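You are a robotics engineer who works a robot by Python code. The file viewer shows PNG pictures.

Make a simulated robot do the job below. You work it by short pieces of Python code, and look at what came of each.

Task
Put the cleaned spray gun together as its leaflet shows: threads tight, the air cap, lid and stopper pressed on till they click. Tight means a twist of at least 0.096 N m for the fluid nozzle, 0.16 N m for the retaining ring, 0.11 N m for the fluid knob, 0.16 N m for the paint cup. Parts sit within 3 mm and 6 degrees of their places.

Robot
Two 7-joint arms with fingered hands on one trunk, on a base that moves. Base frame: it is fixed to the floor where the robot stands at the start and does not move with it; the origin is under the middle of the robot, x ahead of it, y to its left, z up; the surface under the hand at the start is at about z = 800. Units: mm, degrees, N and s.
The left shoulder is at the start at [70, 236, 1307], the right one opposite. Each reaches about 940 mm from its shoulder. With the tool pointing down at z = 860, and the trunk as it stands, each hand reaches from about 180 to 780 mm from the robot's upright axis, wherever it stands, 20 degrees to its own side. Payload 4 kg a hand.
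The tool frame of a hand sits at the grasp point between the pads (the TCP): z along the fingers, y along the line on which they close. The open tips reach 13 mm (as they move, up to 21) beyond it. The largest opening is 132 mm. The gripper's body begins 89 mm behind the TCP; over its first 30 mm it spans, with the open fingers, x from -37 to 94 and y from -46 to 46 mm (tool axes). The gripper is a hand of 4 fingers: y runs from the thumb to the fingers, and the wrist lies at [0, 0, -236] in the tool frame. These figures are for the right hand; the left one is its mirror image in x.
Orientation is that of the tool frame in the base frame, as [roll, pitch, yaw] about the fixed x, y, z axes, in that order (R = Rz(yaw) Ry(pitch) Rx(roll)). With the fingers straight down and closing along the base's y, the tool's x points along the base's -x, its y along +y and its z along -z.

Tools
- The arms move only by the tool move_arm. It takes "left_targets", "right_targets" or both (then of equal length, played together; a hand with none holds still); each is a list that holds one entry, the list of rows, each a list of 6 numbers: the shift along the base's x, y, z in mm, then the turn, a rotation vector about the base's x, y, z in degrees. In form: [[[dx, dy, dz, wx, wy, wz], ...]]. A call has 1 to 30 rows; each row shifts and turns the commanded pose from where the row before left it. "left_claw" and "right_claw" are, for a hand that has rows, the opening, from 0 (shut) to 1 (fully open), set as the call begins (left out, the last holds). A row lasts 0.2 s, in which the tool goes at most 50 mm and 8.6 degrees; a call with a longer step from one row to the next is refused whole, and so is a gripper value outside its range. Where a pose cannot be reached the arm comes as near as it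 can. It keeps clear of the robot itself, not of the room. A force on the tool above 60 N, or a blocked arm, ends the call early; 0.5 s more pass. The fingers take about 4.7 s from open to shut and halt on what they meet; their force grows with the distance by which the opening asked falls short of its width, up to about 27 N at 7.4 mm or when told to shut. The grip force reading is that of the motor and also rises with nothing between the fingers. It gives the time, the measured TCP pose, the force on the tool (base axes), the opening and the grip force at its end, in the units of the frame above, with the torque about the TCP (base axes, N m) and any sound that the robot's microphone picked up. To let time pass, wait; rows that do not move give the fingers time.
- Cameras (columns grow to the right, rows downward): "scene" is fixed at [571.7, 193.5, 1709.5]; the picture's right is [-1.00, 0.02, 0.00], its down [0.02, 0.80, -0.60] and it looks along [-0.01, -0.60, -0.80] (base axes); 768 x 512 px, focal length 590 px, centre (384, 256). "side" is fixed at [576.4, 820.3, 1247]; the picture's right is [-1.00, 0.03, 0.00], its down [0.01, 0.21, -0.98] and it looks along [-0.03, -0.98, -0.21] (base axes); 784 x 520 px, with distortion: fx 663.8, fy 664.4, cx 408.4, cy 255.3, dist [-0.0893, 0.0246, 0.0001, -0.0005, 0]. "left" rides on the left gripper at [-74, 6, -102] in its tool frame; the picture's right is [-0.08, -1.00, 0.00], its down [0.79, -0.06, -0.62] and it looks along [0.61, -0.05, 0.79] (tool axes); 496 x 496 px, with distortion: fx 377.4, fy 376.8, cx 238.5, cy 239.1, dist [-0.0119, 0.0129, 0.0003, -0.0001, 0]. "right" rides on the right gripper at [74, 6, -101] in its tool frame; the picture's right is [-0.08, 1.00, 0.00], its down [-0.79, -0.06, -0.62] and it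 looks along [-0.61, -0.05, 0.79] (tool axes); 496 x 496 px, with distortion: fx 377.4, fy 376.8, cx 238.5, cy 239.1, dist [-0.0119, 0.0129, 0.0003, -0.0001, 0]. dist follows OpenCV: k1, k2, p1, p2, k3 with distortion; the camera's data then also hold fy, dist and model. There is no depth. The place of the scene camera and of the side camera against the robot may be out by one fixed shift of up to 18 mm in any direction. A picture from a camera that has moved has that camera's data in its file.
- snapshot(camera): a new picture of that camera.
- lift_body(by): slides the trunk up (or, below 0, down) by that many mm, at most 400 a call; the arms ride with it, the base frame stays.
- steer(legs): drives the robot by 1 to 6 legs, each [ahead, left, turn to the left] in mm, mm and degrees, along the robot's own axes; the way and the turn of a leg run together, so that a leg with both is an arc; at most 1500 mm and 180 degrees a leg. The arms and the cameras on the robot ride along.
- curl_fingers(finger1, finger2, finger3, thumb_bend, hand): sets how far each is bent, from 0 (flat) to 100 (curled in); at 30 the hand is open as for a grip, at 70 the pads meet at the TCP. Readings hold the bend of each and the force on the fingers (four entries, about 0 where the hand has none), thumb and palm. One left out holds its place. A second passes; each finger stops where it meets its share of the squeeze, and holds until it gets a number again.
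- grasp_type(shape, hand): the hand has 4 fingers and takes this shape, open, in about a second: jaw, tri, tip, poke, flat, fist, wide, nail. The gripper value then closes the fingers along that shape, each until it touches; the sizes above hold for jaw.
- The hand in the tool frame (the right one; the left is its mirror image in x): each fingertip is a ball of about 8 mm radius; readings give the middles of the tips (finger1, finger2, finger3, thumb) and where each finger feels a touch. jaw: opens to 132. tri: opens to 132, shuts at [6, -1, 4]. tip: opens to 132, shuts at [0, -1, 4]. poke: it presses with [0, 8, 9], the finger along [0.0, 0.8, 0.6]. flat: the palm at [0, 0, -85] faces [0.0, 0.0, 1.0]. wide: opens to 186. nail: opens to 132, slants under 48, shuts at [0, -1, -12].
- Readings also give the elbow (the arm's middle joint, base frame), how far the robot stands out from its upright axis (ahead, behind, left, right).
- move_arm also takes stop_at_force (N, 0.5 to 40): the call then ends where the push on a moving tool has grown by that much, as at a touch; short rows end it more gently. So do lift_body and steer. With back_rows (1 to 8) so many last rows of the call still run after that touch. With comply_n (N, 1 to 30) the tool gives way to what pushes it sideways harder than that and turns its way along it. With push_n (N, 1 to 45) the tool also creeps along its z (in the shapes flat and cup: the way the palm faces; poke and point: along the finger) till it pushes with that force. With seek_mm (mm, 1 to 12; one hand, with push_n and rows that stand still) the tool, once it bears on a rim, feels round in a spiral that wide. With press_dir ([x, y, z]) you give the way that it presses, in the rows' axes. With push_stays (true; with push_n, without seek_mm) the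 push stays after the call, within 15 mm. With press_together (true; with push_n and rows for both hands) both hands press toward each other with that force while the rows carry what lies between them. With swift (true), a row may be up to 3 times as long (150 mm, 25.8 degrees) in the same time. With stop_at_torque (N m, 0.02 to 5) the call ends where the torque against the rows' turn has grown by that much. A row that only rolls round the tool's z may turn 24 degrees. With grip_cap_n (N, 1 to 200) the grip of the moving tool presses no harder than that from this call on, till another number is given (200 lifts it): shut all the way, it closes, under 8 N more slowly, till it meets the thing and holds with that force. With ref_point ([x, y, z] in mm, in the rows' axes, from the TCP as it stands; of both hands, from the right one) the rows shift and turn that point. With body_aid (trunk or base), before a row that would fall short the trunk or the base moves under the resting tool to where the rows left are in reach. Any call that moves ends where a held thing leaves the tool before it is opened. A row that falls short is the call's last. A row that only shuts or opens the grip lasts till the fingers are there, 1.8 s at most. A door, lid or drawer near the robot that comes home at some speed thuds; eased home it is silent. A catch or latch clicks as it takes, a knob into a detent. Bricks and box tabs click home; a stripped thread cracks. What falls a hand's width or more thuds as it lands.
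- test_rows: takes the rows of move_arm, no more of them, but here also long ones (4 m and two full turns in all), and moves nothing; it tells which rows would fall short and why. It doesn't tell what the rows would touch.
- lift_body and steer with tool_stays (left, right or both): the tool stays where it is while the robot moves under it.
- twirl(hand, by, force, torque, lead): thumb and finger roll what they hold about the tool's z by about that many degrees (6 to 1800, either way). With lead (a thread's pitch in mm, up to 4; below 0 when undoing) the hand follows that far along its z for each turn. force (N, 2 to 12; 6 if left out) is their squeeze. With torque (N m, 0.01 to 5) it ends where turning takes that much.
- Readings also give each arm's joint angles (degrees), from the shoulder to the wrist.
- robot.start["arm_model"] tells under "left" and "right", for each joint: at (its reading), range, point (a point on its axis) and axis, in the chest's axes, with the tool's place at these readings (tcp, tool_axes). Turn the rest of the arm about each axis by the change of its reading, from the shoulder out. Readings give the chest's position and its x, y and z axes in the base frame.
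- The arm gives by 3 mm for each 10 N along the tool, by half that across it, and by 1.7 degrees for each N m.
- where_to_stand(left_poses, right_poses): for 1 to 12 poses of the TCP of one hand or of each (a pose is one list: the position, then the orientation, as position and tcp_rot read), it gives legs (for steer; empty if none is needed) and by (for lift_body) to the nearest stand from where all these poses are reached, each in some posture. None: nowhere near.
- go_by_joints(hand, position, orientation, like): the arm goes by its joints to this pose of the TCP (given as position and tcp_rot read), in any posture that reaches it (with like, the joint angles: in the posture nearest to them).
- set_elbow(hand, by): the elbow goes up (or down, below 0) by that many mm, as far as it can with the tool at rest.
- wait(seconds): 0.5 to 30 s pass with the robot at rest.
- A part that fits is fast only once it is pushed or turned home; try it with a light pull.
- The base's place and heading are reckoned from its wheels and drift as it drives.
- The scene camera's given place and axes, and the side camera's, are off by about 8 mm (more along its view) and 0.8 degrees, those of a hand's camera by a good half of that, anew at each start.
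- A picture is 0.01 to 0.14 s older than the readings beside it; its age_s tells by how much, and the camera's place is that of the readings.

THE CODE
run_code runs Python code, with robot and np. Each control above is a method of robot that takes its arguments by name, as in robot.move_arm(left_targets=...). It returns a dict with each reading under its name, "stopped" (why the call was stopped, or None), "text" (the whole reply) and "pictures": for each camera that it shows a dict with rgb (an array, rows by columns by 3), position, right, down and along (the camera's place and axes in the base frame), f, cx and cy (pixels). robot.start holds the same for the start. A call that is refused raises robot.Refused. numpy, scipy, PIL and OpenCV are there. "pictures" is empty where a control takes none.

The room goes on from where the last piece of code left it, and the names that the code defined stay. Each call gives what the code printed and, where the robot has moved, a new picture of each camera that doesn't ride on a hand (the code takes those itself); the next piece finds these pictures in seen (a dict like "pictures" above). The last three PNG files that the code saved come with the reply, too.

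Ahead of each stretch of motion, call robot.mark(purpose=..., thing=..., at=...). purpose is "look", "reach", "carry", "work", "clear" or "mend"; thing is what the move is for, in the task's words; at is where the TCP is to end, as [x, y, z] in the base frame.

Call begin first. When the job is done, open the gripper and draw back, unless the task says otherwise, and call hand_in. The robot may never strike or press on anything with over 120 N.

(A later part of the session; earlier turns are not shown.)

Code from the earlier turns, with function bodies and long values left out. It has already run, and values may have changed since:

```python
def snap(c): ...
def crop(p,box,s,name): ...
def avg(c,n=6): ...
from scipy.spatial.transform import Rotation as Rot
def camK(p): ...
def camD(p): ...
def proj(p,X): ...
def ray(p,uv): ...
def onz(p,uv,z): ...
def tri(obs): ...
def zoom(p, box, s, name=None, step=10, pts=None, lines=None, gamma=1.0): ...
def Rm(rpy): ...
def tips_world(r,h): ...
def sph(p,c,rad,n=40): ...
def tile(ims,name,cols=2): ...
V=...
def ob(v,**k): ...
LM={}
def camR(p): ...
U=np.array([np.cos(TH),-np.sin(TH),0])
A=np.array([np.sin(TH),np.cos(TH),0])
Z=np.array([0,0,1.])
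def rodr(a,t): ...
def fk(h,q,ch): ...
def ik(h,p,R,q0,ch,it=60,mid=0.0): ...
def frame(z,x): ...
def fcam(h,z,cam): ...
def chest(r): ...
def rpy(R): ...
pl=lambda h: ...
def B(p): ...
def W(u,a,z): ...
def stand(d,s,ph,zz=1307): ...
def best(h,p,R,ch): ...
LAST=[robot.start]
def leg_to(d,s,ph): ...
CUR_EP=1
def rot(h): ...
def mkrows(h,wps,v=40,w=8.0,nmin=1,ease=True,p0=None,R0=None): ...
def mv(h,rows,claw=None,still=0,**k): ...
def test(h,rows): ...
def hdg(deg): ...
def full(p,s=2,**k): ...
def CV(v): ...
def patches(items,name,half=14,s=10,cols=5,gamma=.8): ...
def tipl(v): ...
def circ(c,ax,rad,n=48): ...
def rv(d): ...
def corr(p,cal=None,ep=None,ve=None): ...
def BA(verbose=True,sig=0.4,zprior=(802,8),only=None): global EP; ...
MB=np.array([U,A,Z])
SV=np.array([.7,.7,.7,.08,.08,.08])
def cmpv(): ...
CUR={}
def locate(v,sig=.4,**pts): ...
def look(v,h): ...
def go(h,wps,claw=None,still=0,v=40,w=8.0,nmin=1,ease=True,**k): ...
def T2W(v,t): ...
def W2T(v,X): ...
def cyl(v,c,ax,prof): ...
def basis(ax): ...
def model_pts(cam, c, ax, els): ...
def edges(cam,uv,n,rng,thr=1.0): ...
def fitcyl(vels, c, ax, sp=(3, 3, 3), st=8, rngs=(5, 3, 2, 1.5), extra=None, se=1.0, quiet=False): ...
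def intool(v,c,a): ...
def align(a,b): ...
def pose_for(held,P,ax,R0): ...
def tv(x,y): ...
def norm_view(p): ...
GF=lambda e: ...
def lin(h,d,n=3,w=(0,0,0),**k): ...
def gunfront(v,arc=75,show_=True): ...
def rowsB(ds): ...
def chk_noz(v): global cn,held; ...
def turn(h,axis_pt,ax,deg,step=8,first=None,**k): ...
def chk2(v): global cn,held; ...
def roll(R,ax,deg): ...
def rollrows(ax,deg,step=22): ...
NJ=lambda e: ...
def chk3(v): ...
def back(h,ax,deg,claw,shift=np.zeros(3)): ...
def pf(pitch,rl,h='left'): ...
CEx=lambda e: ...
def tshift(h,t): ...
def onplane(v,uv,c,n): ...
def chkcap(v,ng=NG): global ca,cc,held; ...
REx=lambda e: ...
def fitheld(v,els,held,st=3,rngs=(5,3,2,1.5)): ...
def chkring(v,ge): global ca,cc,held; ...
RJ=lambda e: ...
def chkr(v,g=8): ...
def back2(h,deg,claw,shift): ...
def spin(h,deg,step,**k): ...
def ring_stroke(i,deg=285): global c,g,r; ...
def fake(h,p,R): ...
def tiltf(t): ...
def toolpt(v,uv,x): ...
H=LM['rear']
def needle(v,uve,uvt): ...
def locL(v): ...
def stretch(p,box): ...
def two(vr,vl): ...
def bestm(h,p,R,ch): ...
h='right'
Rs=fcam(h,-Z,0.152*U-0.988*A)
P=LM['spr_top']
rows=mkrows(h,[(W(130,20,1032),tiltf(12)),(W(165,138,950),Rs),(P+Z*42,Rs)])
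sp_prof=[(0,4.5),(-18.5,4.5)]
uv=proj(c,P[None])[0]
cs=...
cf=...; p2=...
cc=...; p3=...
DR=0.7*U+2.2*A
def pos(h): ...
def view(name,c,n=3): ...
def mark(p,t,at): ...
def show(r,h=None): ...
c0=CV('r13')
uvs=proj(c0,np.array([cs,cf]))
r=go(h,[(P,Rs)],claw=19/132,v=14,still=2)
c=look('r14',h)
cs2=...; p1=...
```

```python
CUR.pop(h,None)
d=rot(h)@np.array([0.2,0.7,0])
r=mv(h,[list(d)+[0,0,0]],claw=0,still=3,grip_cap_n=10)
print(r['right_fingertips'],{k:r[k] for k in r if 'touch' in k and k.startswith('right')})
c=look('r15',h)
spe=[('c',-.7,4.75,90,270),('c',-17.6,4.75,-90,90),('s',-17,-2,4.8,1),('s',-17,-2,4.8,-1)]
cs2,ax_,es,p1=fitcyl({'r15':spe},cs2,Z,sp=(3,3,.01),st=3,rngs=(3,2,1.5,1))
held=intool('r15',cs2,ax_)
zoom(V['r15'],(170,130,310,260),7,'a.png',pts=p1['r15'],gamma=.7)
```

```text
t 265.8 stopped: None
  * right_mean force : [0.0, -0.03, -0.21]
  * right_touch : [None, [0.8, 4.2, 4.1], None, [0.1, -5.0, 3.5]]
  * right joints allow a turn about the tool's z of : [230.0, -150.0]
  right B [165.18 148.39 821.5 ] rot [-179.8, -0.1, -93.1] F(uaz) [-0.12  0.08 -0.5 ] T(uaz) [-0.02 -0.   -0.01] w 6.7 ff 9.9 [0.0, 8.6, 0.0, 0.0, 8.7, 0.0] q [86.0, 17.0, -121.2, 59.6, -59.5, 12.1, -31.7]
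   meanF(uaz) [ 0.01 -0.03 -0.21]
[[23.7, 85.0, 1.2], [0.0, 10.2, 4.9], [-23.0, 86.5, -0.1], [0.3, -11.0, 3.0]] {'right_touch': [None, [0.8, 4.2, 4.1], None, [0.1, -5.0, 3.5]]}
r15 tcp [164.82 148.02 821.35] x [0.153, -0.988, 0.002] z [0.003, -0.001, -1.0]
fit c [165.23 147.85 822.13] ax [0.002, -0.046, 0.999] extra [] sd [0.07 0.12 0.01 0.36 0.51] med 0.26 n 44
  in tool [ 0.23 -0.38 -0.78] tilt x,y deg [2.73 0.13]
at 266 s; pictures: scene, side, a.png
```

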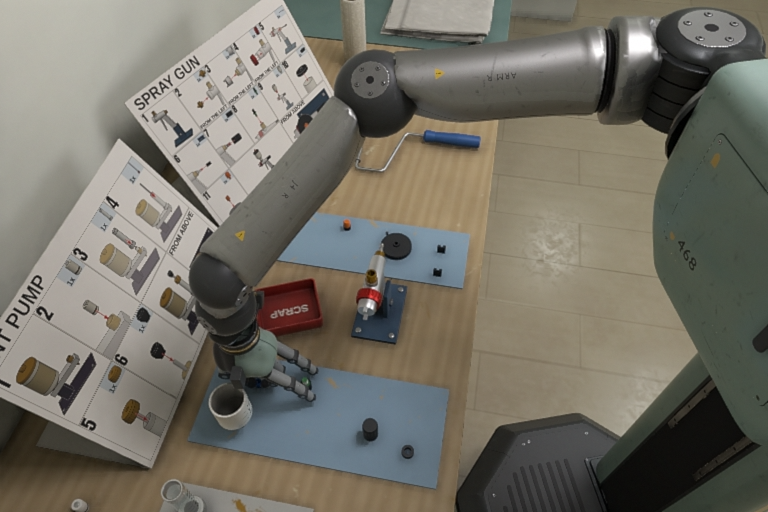

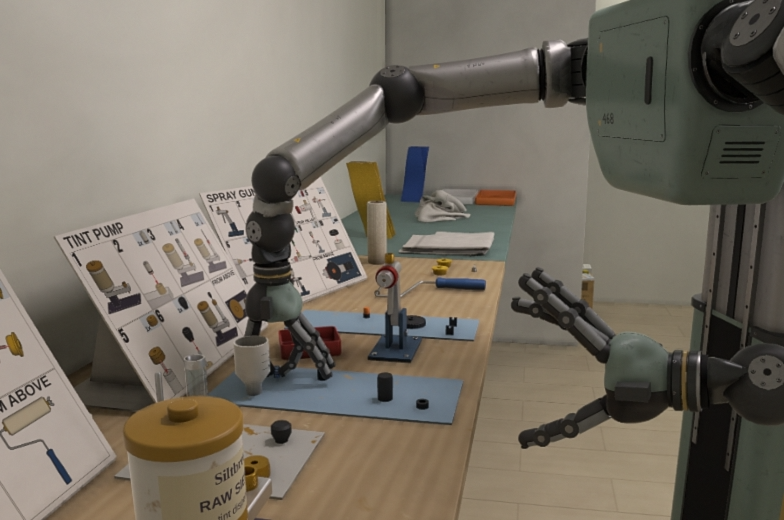

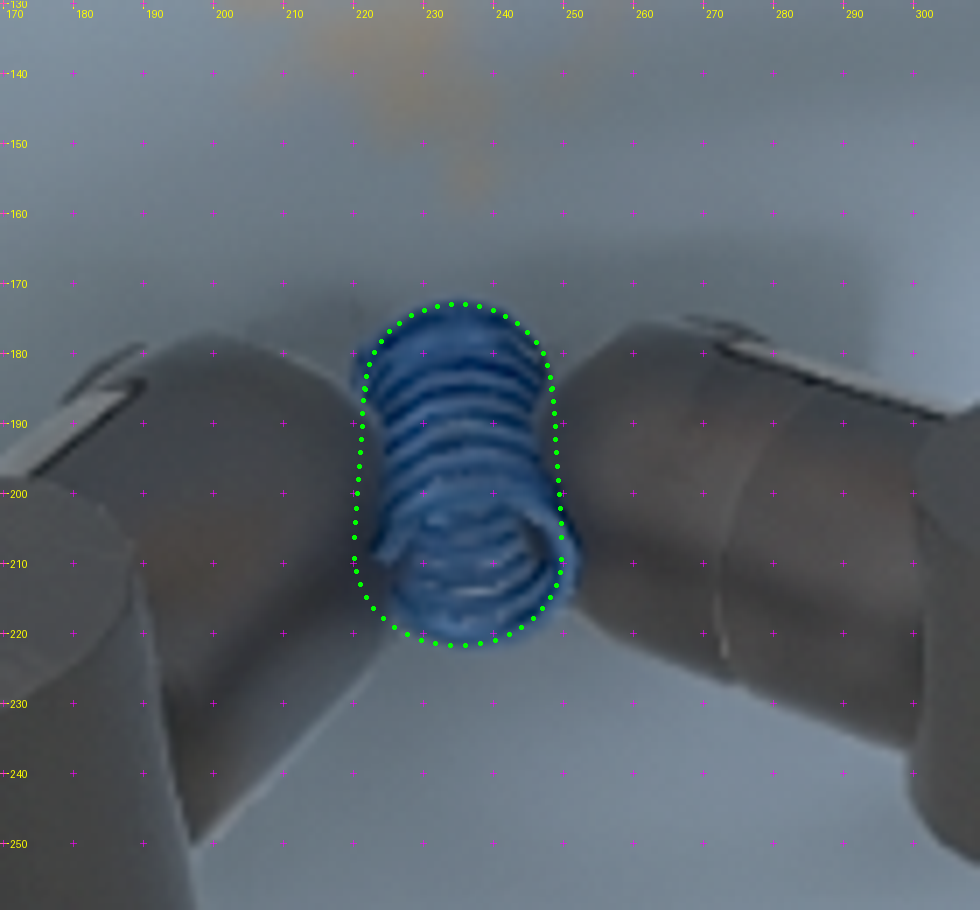

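```python
TAIL=H-20.5*A-1.0*Z
R90=tiltf(90)
held=(np.array([-0.3,-0.5,17.8]),np.array([0,-0.02,1.])/np.linalg.norm([0,-0.02,1.]))
p1_,R1=pose_for(held,TAIL-7*A,A,R90)
p0,R0=CUR[h]
wps=[(p0+Z*42,R0),(W(152,20,955),tiltf(30)),(W(118,-92,980),tiltf(62)),(p1_-22*A+8*U+2*Z,R1),(p1_,R1)]
rows=mkrows(h,wps,p0=p0,R0=R0)
test(h,rows)
p=p0;R=R0
for r_ in rows:
    p=p+np.array(r_[:3]);R=Rot.from_rotvec(r_[3:],degrees=True).as_matrix()@R; print(B(p),B(p+R@np.array([-23,88,0])),B(p+R@np.array([94,0,-101])))
```

```text
15 rows: every row is in reach
right fingertips at the last pose, as now bent (base frame): [[478.0, -398.0, 935.0], [552.0, -408.0, 958.0], [477.0, -399.0, 981.0], [574.0, -414.0, 958.0]]
[164.82 148.02 841.6 ] [ 74.34 157.28 841.32] [178.91  55.25 942.75]
[164.67 146.   874.18] [ 74.32 156.46 874.71] [177.87  48.43 970.83]
[162.95 124.58 901.54] [ 73.04 138.01 904.47] [173.41  15.38 985.22]
[159.78  88.46 925.52] [ 70.43 104.53 931.2 ] [166.98 -30.56 994.94]
[155.72  48.59 944.36] [ 67.05  66.92 953.09] [159.19 -78.29 998.46]
[151.31  15.62 956.41] [ 63.31  35.3  968.3 ] [ 151.31 -117.07  994.23]
[146.1  -15.69 965.14] [ 58.1    2.28 979.5 ] [ 146.1  -152.17  985.37]
[139.33 -47.63 972.52] [ 51.33 -31.68 989.09] [ 139.33 -185.58  974.81]
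[130.62 -74.6  977.73] [ 42.62 -60.94 996.24] [ 130.62 -211.68  962.05]
[119.57 -90.97 979.97] [  31.57  -79.85 1000.1 ] [ 119.57 -224.85  946.57]
[ 98.74 -97.85 977.91] [ 10.72 -89.84 999.39] [  99.29 -226.24  927.38]
[  64.26 -103.24  972.05] [-23.76 -98.57 994.47] [  65.39 -223.97  905.25]
[  28.86 -106.73  965.2 ] [ -59.15 -105.47  988.12] [  30.49 -217.73  883.26]
[   5.32 -106.26  960.16] [ -82.66 -108.01  983.16] [   7.34 -207.24  866.16]
[ -0.71 -85.78 958.62] [-88.69 -87.54 981.62] [   1.31 -186.76  864.62]
at 266 s; pictures: scene, side
```

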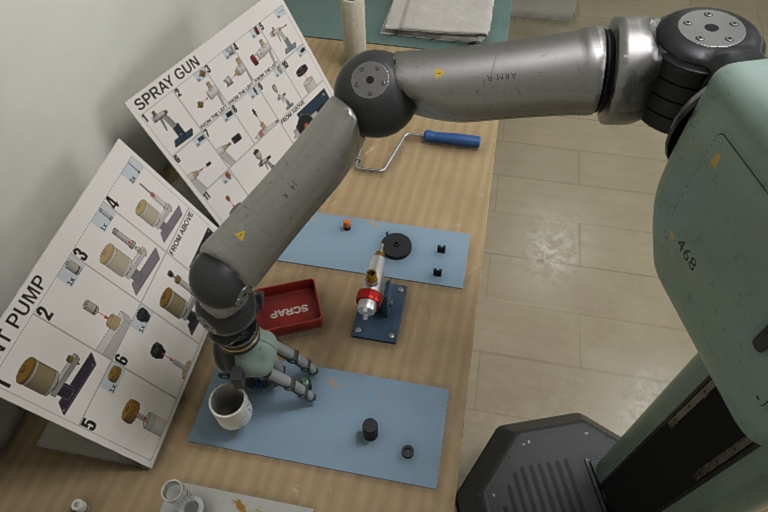

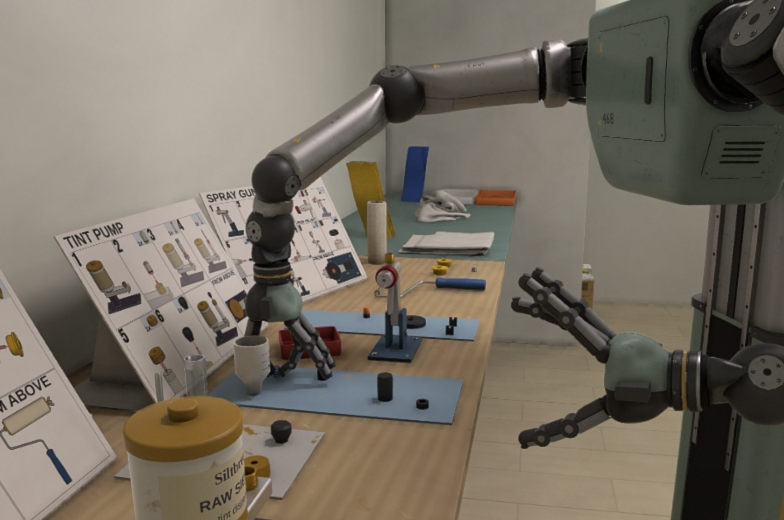

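```python
def soft(rows,first=True,last=True):
    rows=[np.array(x) for x in rows]
    if first: rows=[rows[0]*.35,rows[0]*.65]+rows[1:]
    if last: rows=rows[:-1]+[rows[-1]*.65,rows[-1]*.35]
    return [x.tolist() for x in rows]
mark('carry','spring',p1_+23*A)
CUR.pop(h,None)
r=mv(h,soft(rows),still=2)
c=look('r16',h); view('sc21','scene')
gun=[(0,7.8),(12,7.8),(12,11),(-5,5)]
L=cyl('r16',H,A,gun[:3])+cyl('r16',TAIL,A,[(0,2.5),(15.5,5)])+cyl('r16',T2W('r16',held[0]),c['Rt']@held[1],[(0,4.8),(-18,4.8)])
zoom(V['r16'],(180,100,300,240),8,'a.png',lines=L,gamma=.7)
full(V['r16'],2,name='b.png')
uv=proj(CV('sc21'),TAIL[None])[0]
L=cyl('sc21',H,A,gun[:3])+cyl('sc21',TAIL,A,[(0,2.5),(15.5,5)])+cyl('sc21',T2W('r16',held[0]),c['Rt']@held[1],[(0,4.8),(-18,4.8)])
tile([zoom(V['sc21'],(uv[0]-25,uv[1]-30,uv[0]+25,uv[1]+25),14,lines=L_,gamma=.7) for L_ in (None,L)],'c.png')
```

```text
t 270.6 stopped: None
  * right_mean force : [-0.01, 0.21, 0.13]
  * right_touch : [None, [0.5, 6.0, 4.3], None, [0.5, -4.9, 3.4]]
  * right joints allow a turn about the tool's z of : [270.0, -180.0]
  right B [  1.28 -83.81 957.3 ] rot [45.8, 89.7, 125.4] F(uaz) [ 0.73 -0.56 -0.3 ] T(uaz) [ 0.03 -0.03  0.01] w 6.7 ff 10.2 [0.0, 8.8, 0.1, 0.1, 8.7, 0.0] q [39.1, 77.7, -105.4, 82.3, 60.8, 66.6, -5.6]
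   meanF(uaz) [-0.05  0.2   0.13]
r16 tcp [  1.41 -84.28 958.24] x [-0.003, 0.004, -1.0] z [-0.025, 1.0, 0.004]
at 271 s; pictures: scene, side, a.png, b.png, c.png
```

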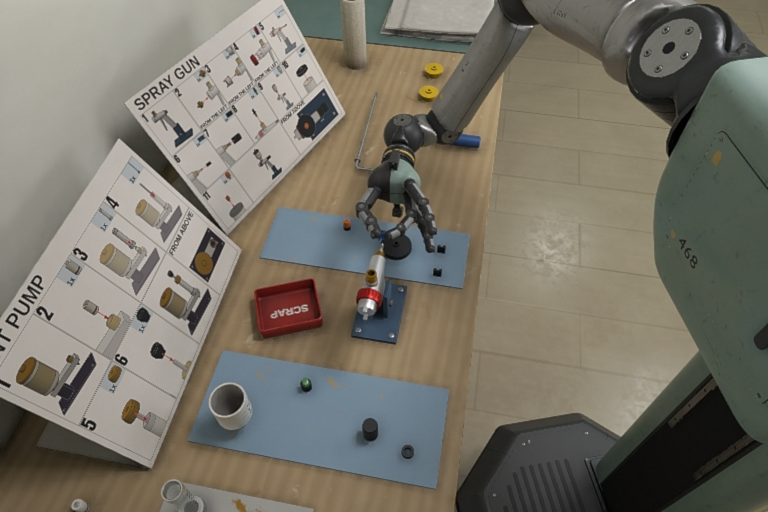

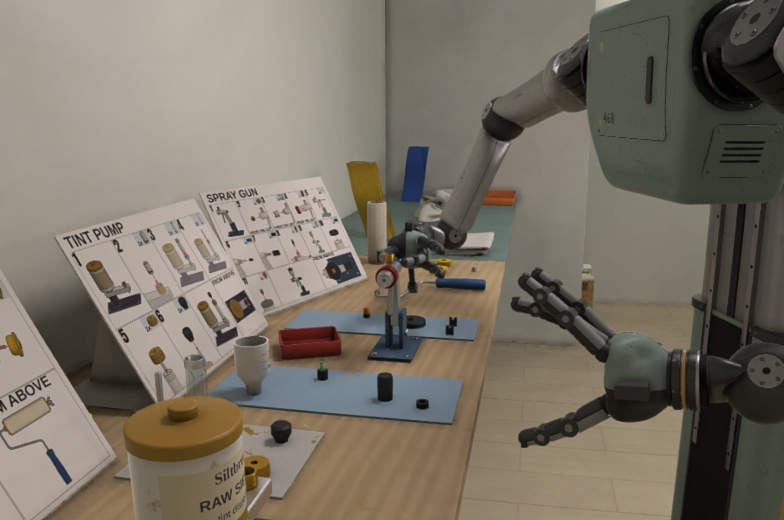

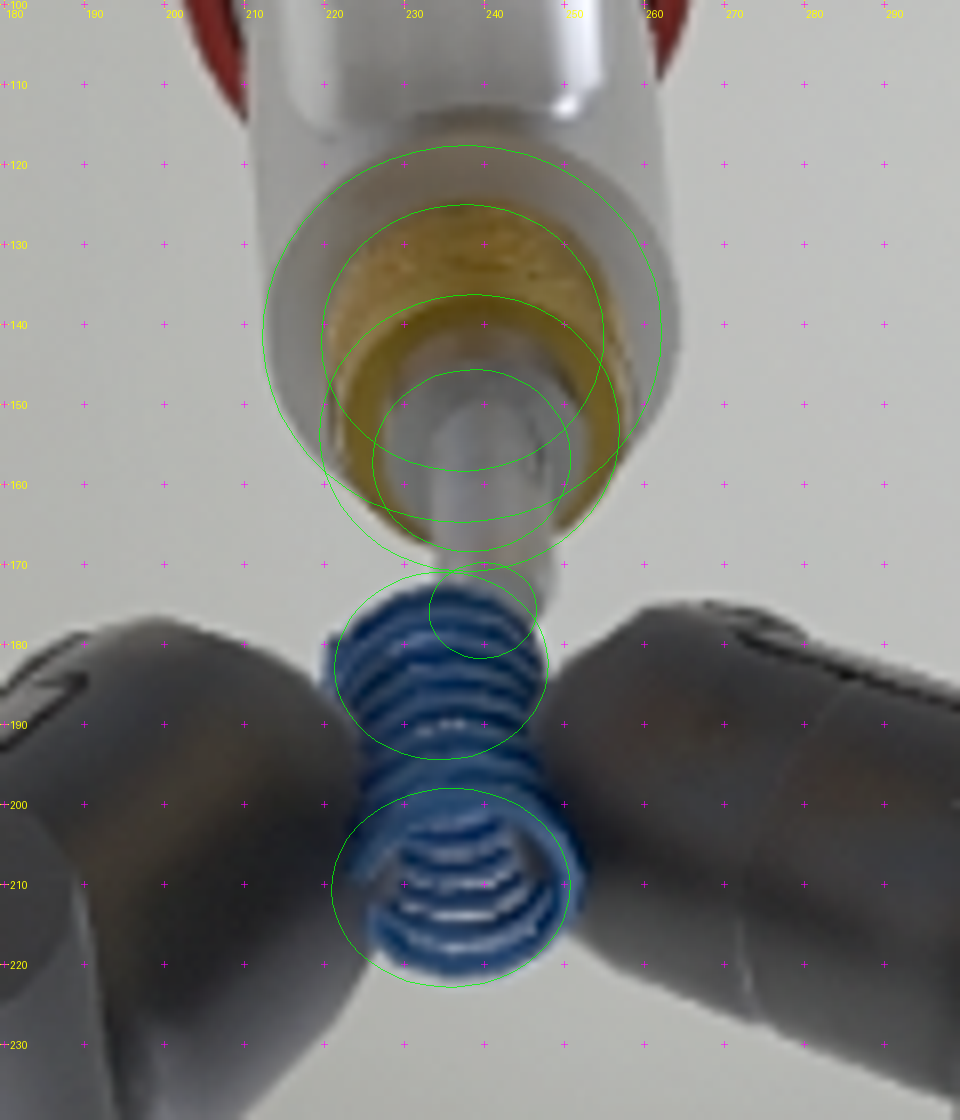

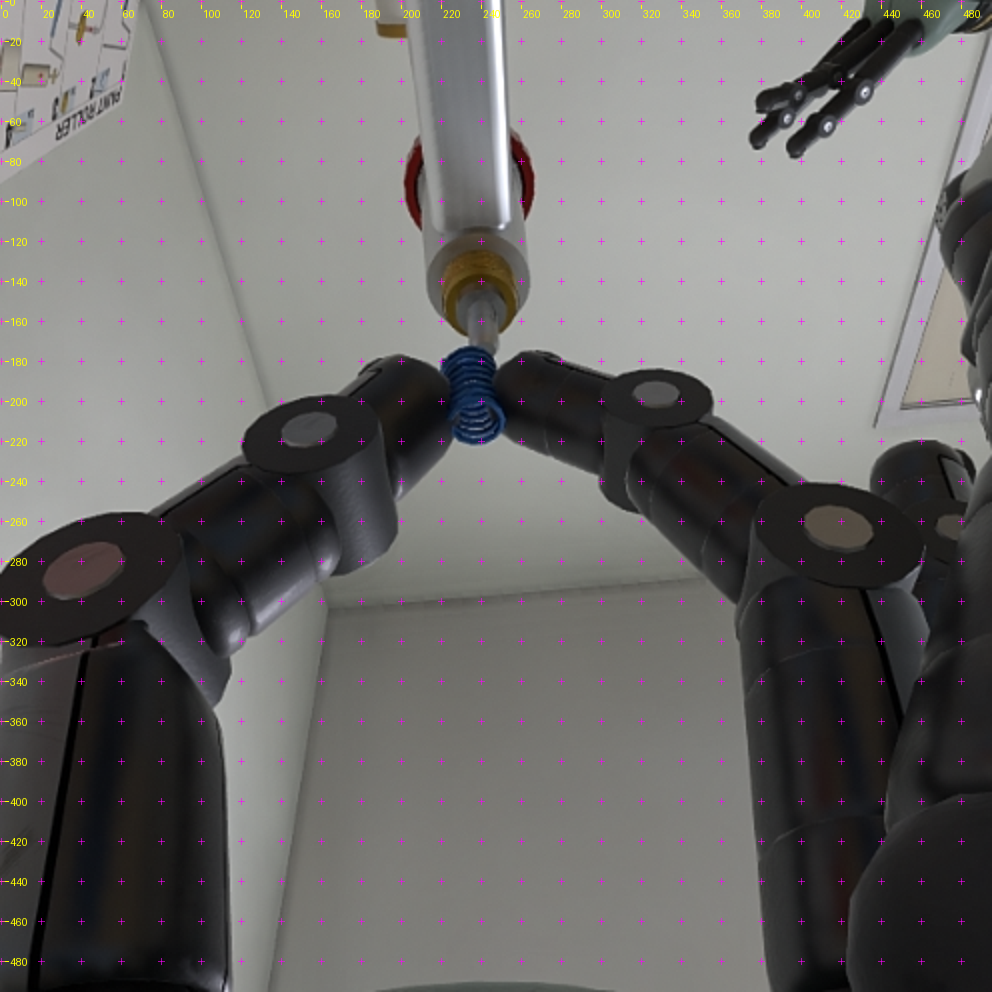

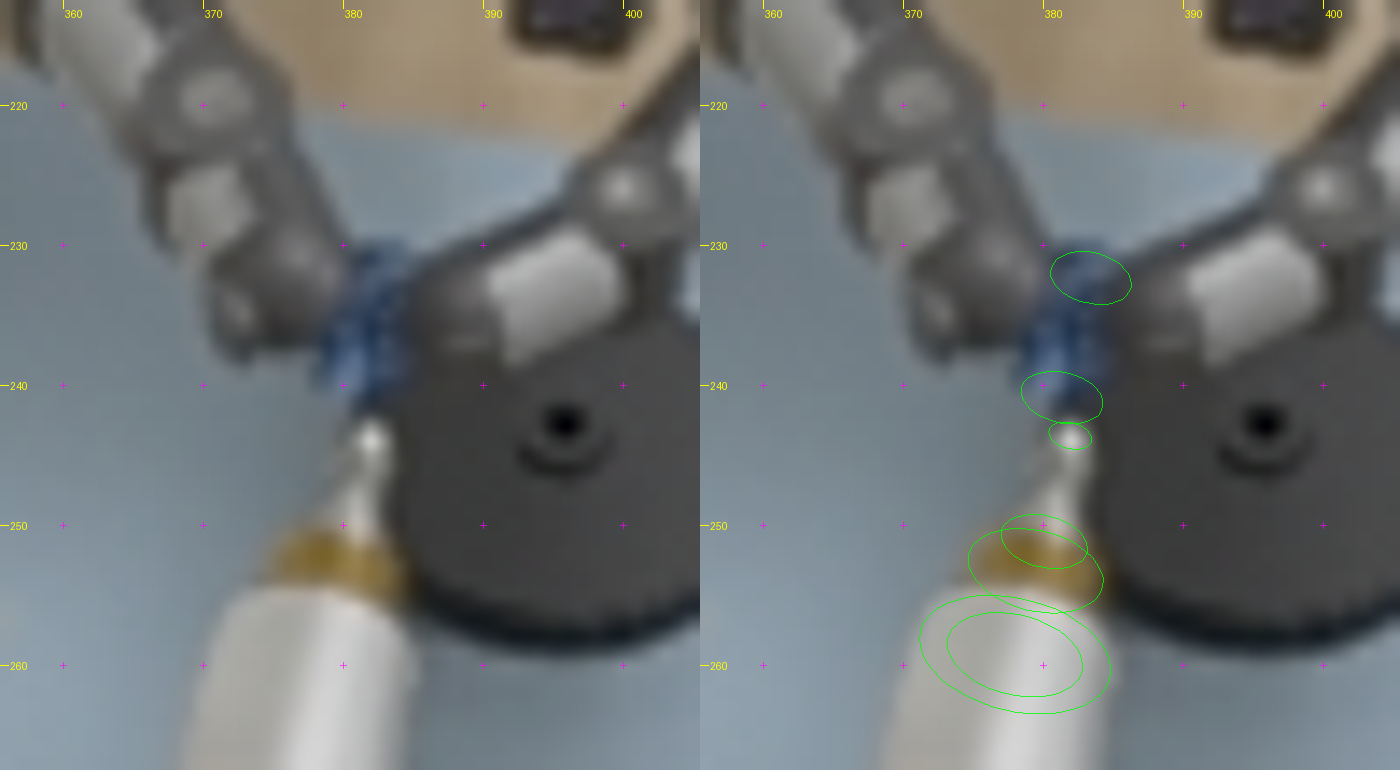

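```python
r=lin(h,(-2.1,3.5,0.2),2,still=1)
c=look('r17',h); view('sc22','scene')
def sprpic(v,sv):
    c=CV(v)
    L=cyl(v,H,A,gun[:3])+cyl(v,TAIL,A,[(0,2.5),(15.5,5)])+cyl(v,T2W(v,held[0]),c['Rt']@held[1],[(0,4.8),(-18,4.8)])
    tile([zoom(V[v],(195,105,285,235),8,lines=L_,gamma=.7) for L_ in (None,L)],'a.png')
    uv=proj(CV(sv),TAIL[None])[0]
    L=cyl(sv,H,A,gun[:3])+cyl(sv,TAIL,A,[(0,2.5),(15.5,5)])+cyl(sv,T2W(v,held[0]),c['Rt']@held[1],[(0,4.8),(-18,4.8)])
    tile([zoom(V[sv],(uv[0]-25,uv[1]-25,uv[0]+25,uv[1]+20),14,lines=L_,gamma=.7) for L_ in (None,L)],'c.png')
    print('tip',B(T2W(v,held[0])))
sprpic('r17','sc22')
```

```text
t 271.5 stopped: None
  * right_touch : [None, [-0.2, 4.2, 4.2], None, [0.4, -5.2, 3.3]]
  * right joints allow a turn about the tool's z of : [270.0, -180.0]
  right B [ -1.62 -80.74 958.  ] rot [48.4, 89.7, 127.9] F(uaz) [ 0.58  0.63 -0.3 ] T(uaz) [0.02 0.04 0.  ] w 6.7 ff 9.5 [0.1, 8.8, 0.0, 0.0, 8.8, 0.0] q [39.8, 78.0, -106.2, 83.3, 59.5, 66.1, -7.2]
r17 tcp [ -1.44 -81.15 958.71] x [-0.004, 0.003, -1.0] z [-0.025, 1.0, 0.003]
tip [ -1.38 -63.35 959.06]
at 272 s; pictures: scene, side, a.png, c.png
```

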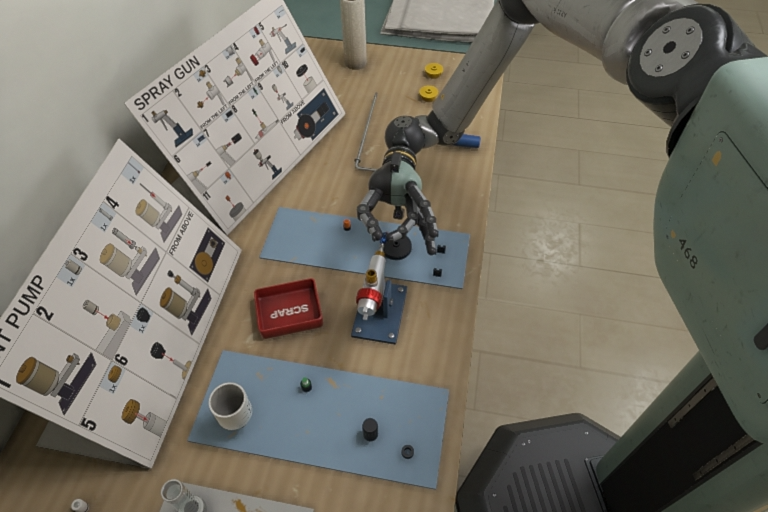

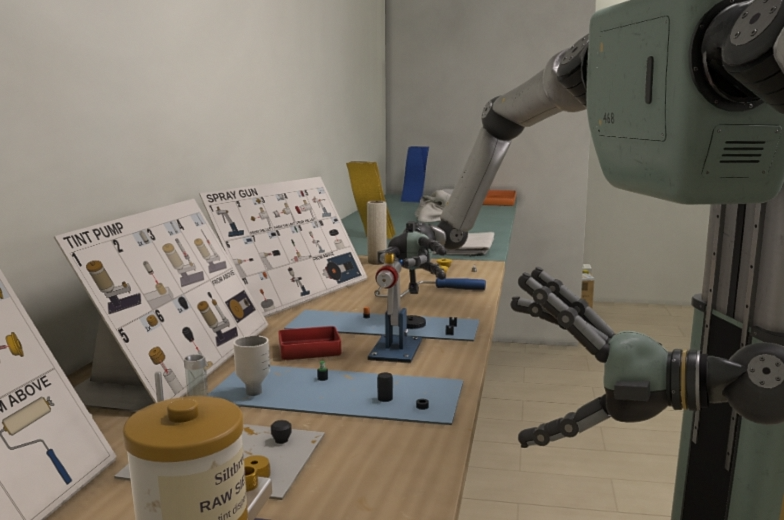

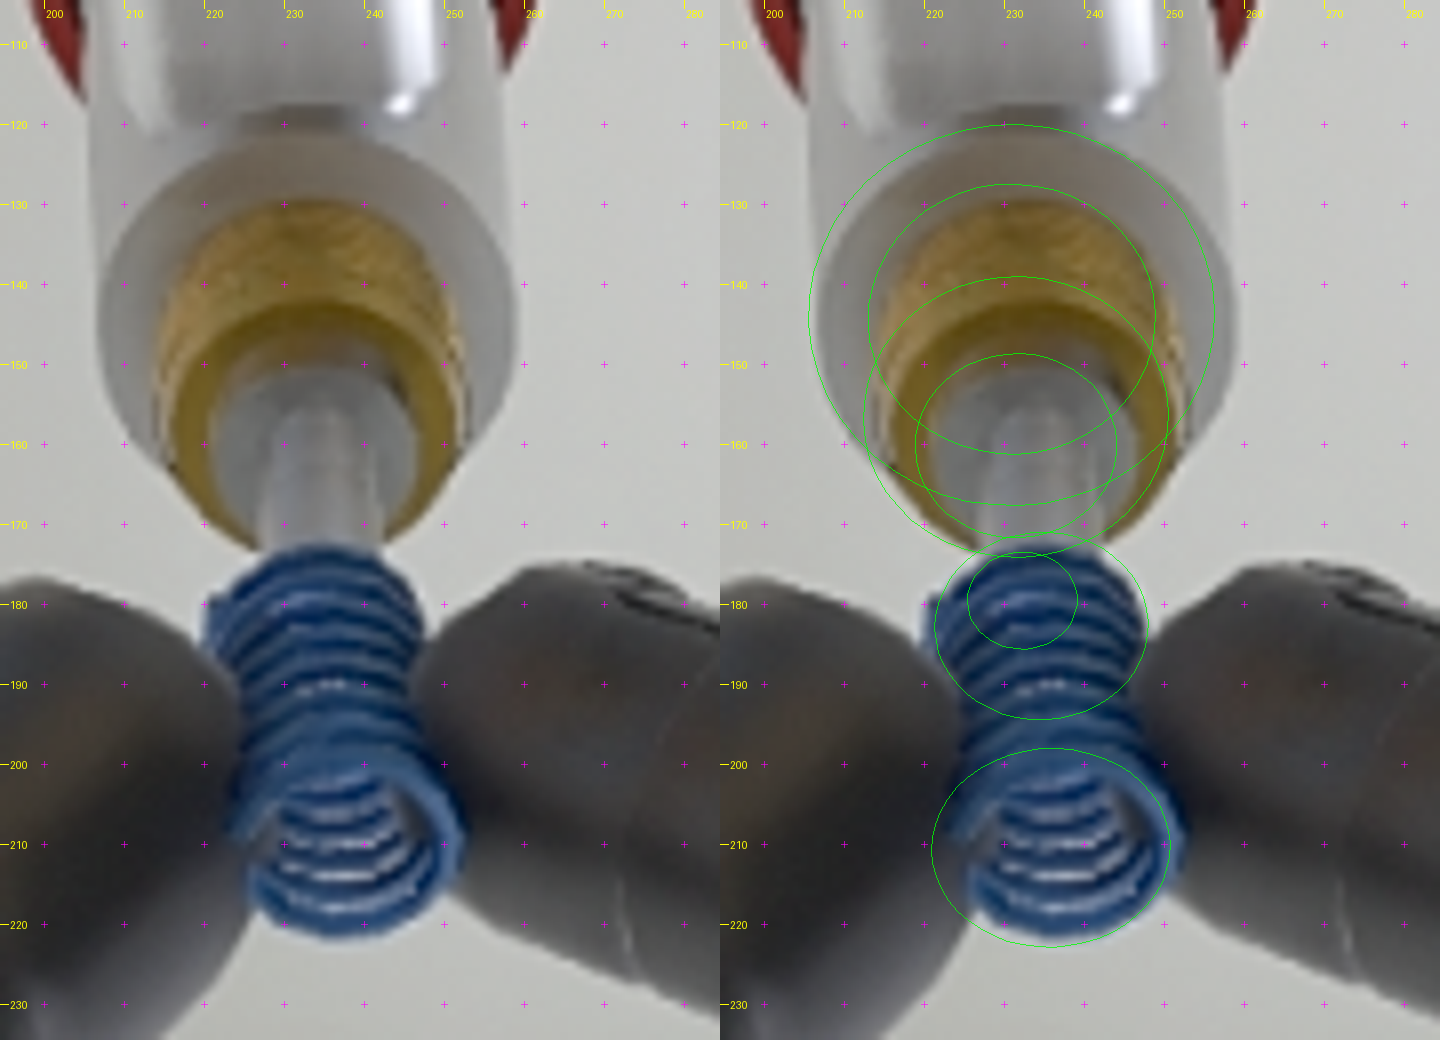

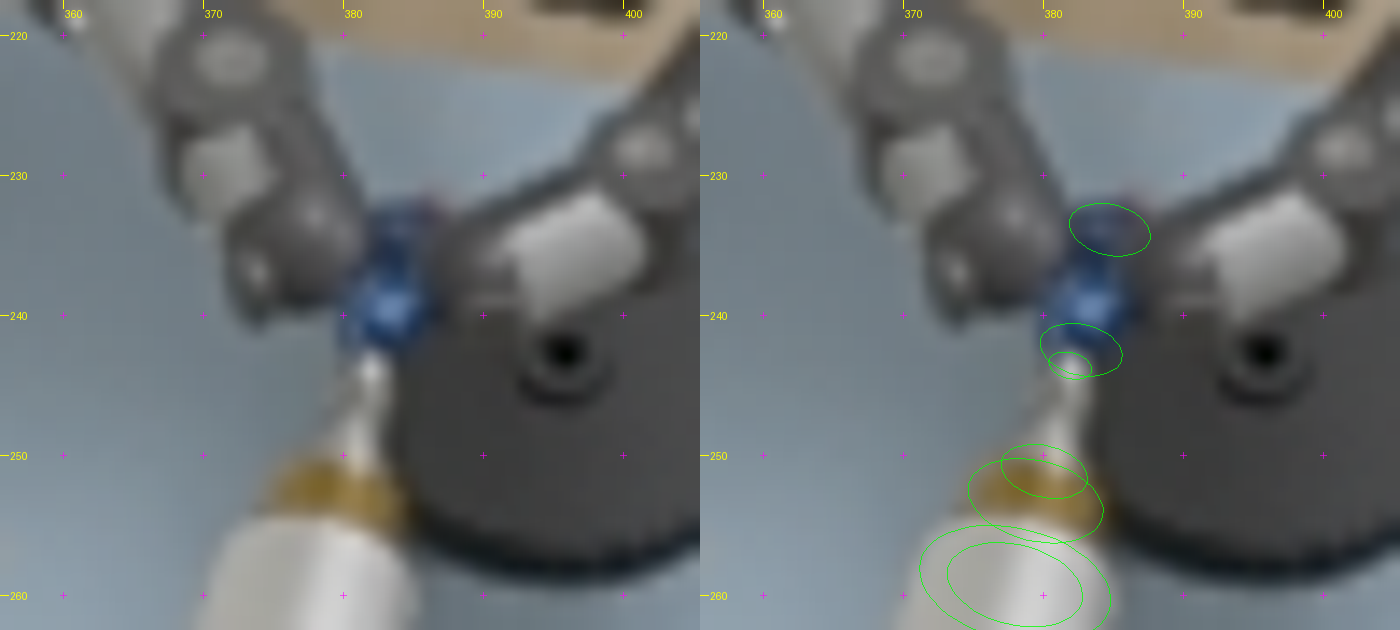

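```python
CUR.pop(h,None)
r=mv(h,rowsB([(0.1,1.5,0.3)]+[(0,1.5,0)]*3+[(0,2.5,0)]*4+[(0,1.2,0)]*4),stop_at_force=2.5)
c=look('r18',h); view('sc23','scene'); sprpic('r18','sc23')
```

```text
t 273.1 stopped: stopped in row 6 (right hand): the force on the tool changed by as much as was asked; the commanded pose now lies on the row's line, as far along as the tool got
  * right_touch : [None, [-0.2, 3.3, 3.9], None, [0.3, -4.4, 3.0]]
  * right joints allow a turn about the tool's z of : [200.0, -170.0]
  * stopped in row 6 (right hand) : the force on the tool changed by as much as was asked; the commanded pose now lies on the row's line, as far along as the tool got
  right B [ -2.03 -76.84 958.9 ] rot [52.8, 89.7, 132.3] F(uaz) [ 0.32 -0.55 -1.8 ] T(uaz) [-0.04 -0.01  0.  ] w 6.7 ff 10.1 [0.1, 9.1, 0.0, 0.0, 9.1, 0.1] q [41.0, 78.2, -107.0, 84.5, 57.6, 65.6, -8.8]
r18 tcp [ -2.21 -76.88 958.85] x [-0.003, 0.003, -1.0] z [-0.025, 1.0, 0.003]
tip [ -2.16 -59.07 959.2 ]
at 273 s; pictures: scene, side, a.png, c.png
```

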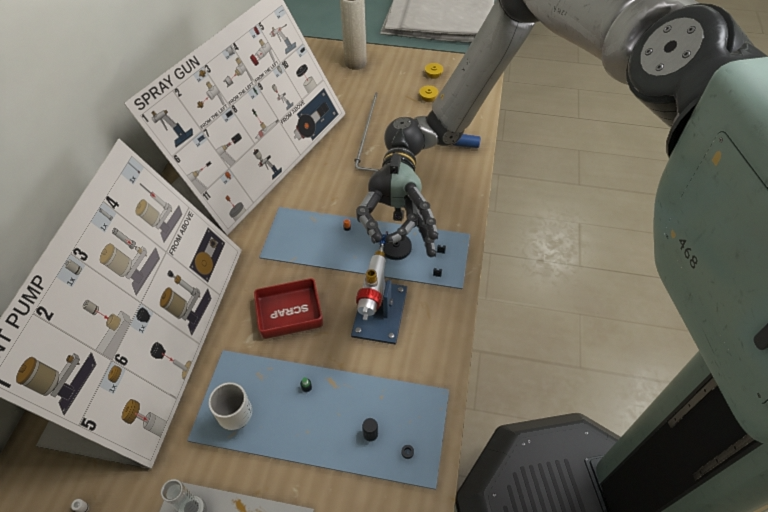

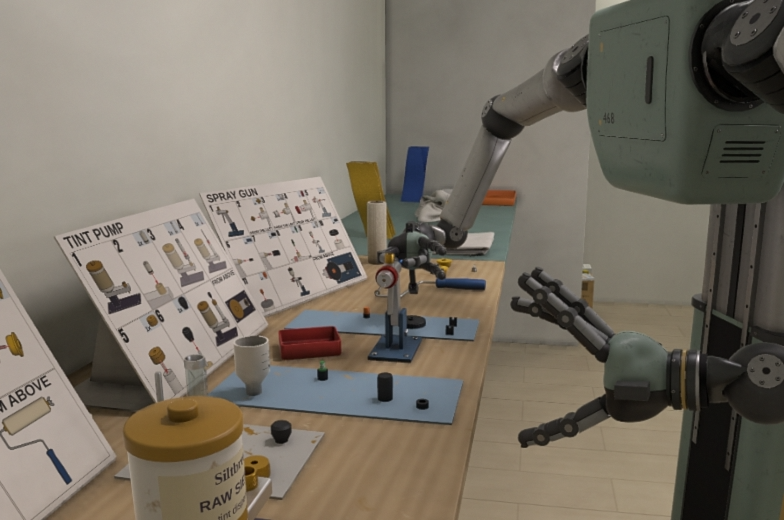

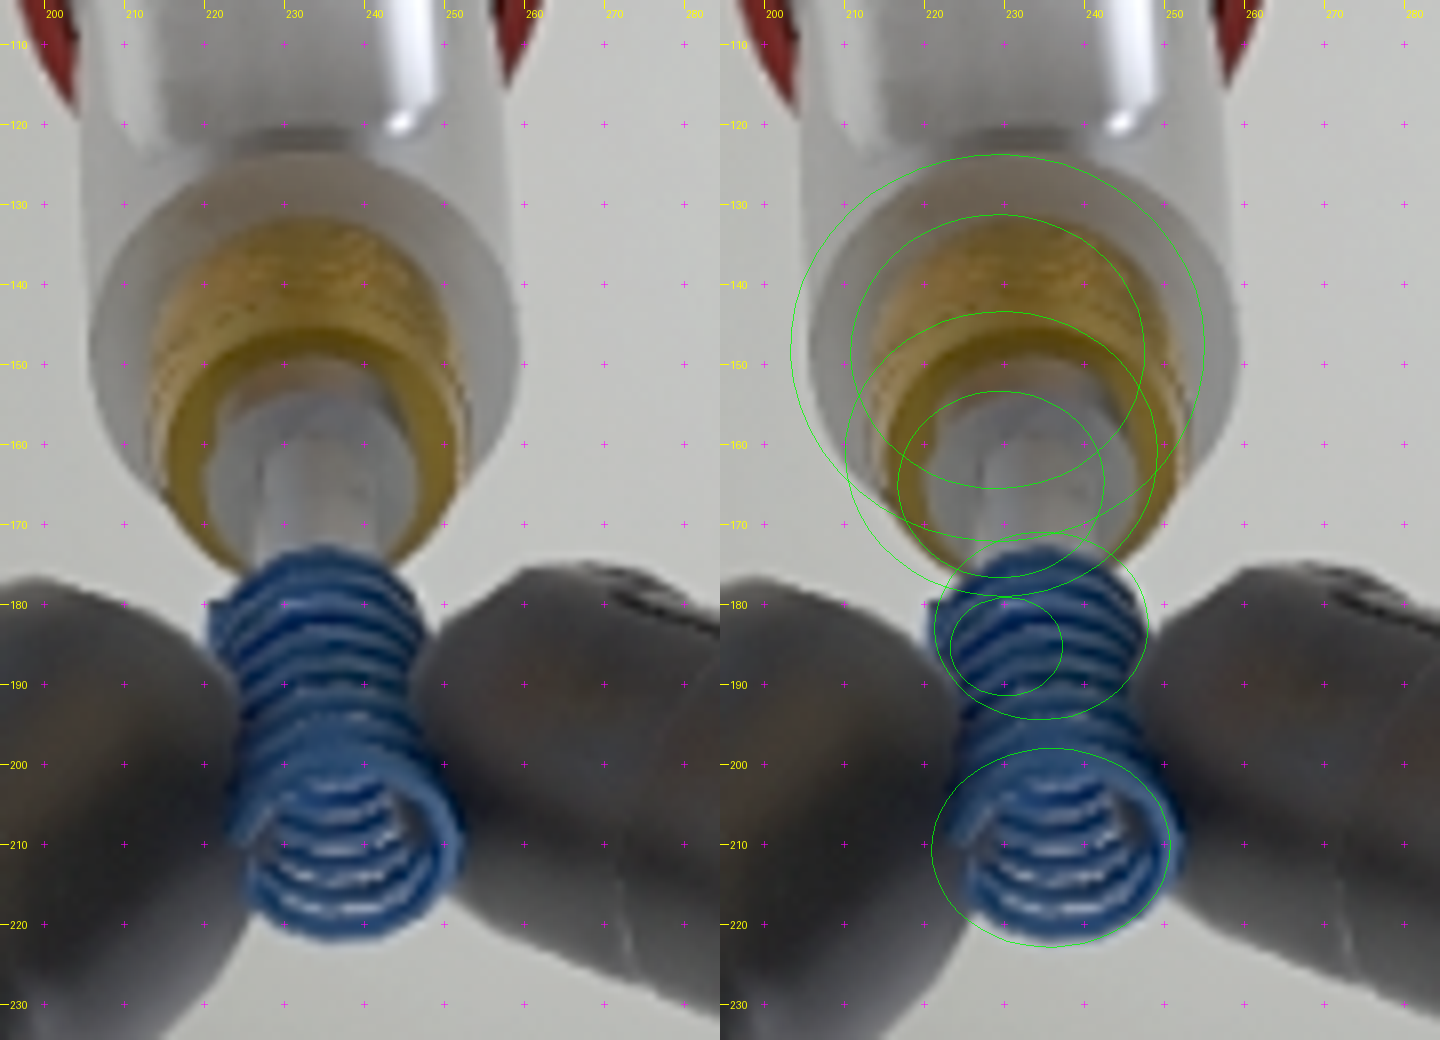

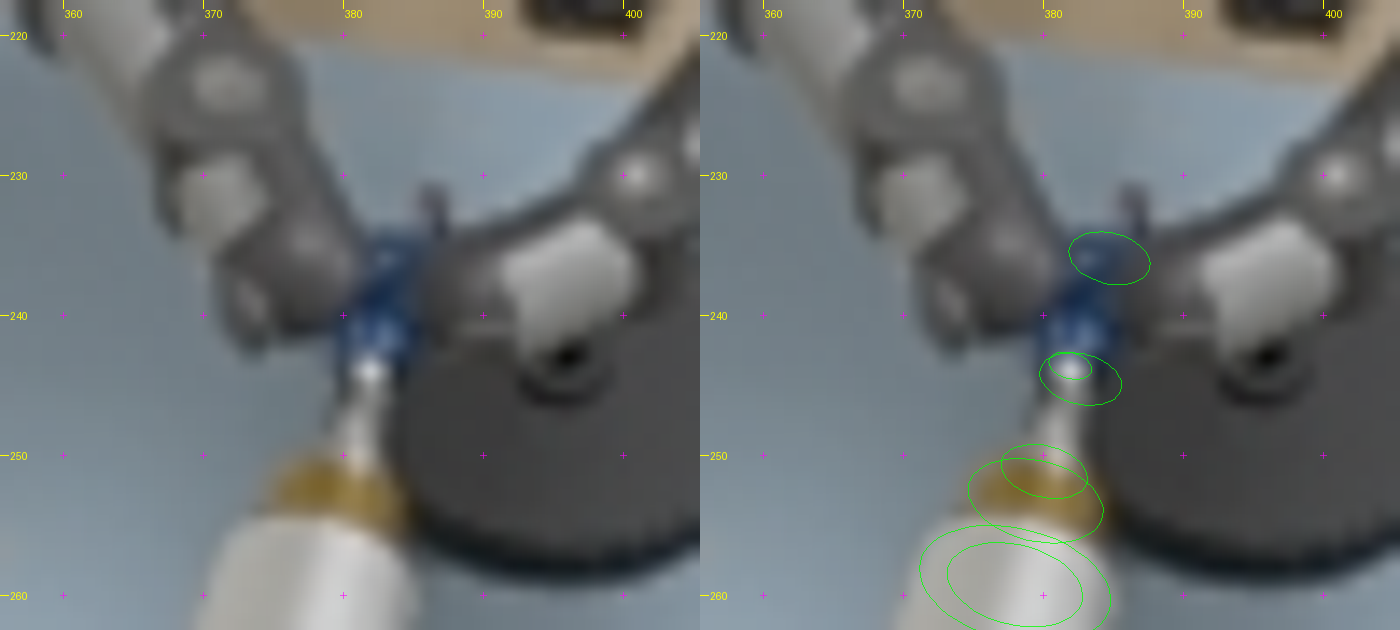

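```python
r=show(robot.wait(seconds=0.5),h)
```

```text
t 273.7 stopped: None
  * right_mean force : [-0.24, -0.96, -0.57]
  * right_touch : [None, [-0.2, 3.5, 3.5], None, [0.1, -5.7, 3.3]]
  right B [ -2.05 -76.75 959.  ] rot [49.8, 89.7, 129.4] F(uaz) [-0.05 -1.24  0.3 ] T(uaz) [ 0.   -0.01  0.01] w 6.7 ff 10.0 [0.0, 9.3, 0.1, 0.0, 9.1, 0.1] q [41.0, 78.2, -107.0, 84.5, 57.6, 65.6, -8.8]
   meanF(uaz) [-0.04 -0.99 -0.57]
at 274 s; pictures: scene, side
```

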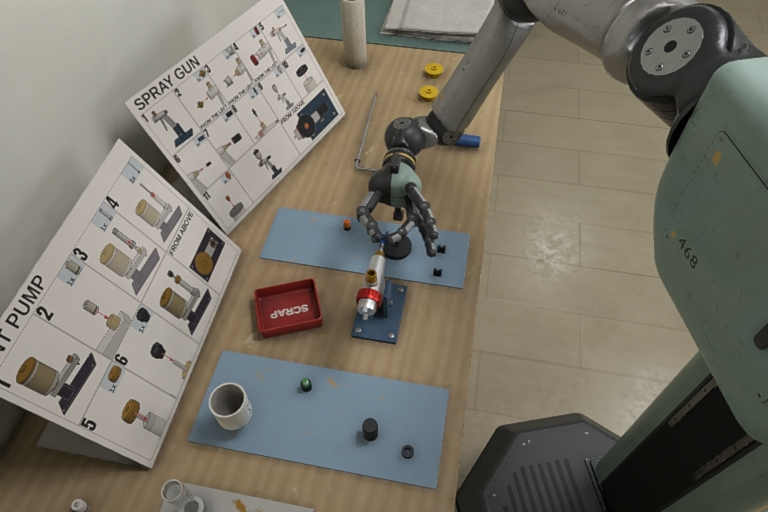

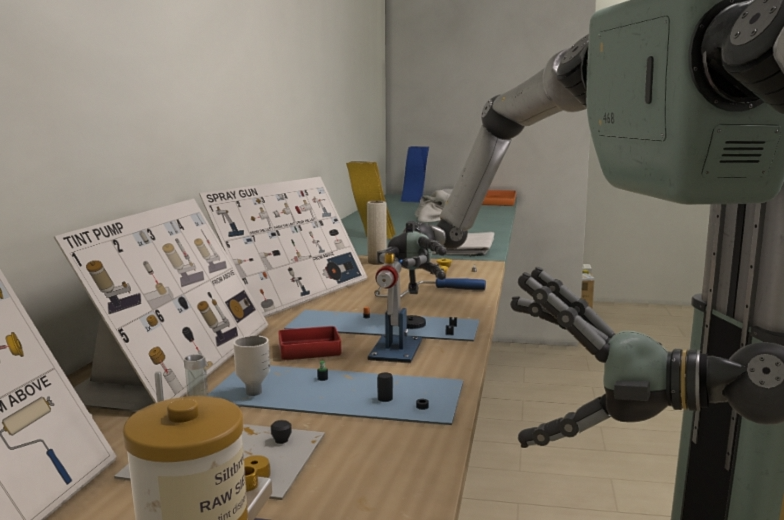

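```python
CUR.pop(h,None)
r=mv(h,rowsB([(0.1,0,-1.0),(0,0.8,-0.25)]+[(0,1.3,0)]*3+[(0,2,0)]*3+[(0,1.2,0)]*5),stop_at_force=3)
c=look('r19',h); view('sc24','scene'); sprpic('r19','sc24')
```

```text
t 276.4 stopped: stopped in row 11 (right hand): the force on the tool changed by as much as was asked; the commanded pose now lies on the row's line, as far along as the tool got
  * right_touch : [None, [0.2, 4.7, 4.1], None, [0.0, -4.7, 2.8]]
  * right joints allow a turn about the tool's z of : [200.0, -170.0]
  * stopped in row 11 (right hand) : the force on the tool changed by as much as was asked; the commanded pose now lies on the row's line, as far along as the tool got
  right B [ -1.15 -62.05 960.4 ] rot [48.8, 89.7, 128.4] F(uaz) [ 0.92 -0.01  0.9 ] T(uaz) [-0.01  0.02 -0.03] w 6.7 ff 9.9 [0.0, 8.6, 0.0, 0.0, 9.1, 0.0] q [43.3, 78.3, -108.5, 86.8, 53.6, 64.1, -12.3]
r19 tcp [ -1.45 -62.26 959.7 ] x [-0.004, 0.003, -1.0] z [-0.026, 1.0, 0.003]
tip [ -1.41 -44.45 960.06]
at 276 s; pictures: scene, side, a.png, c.png
```

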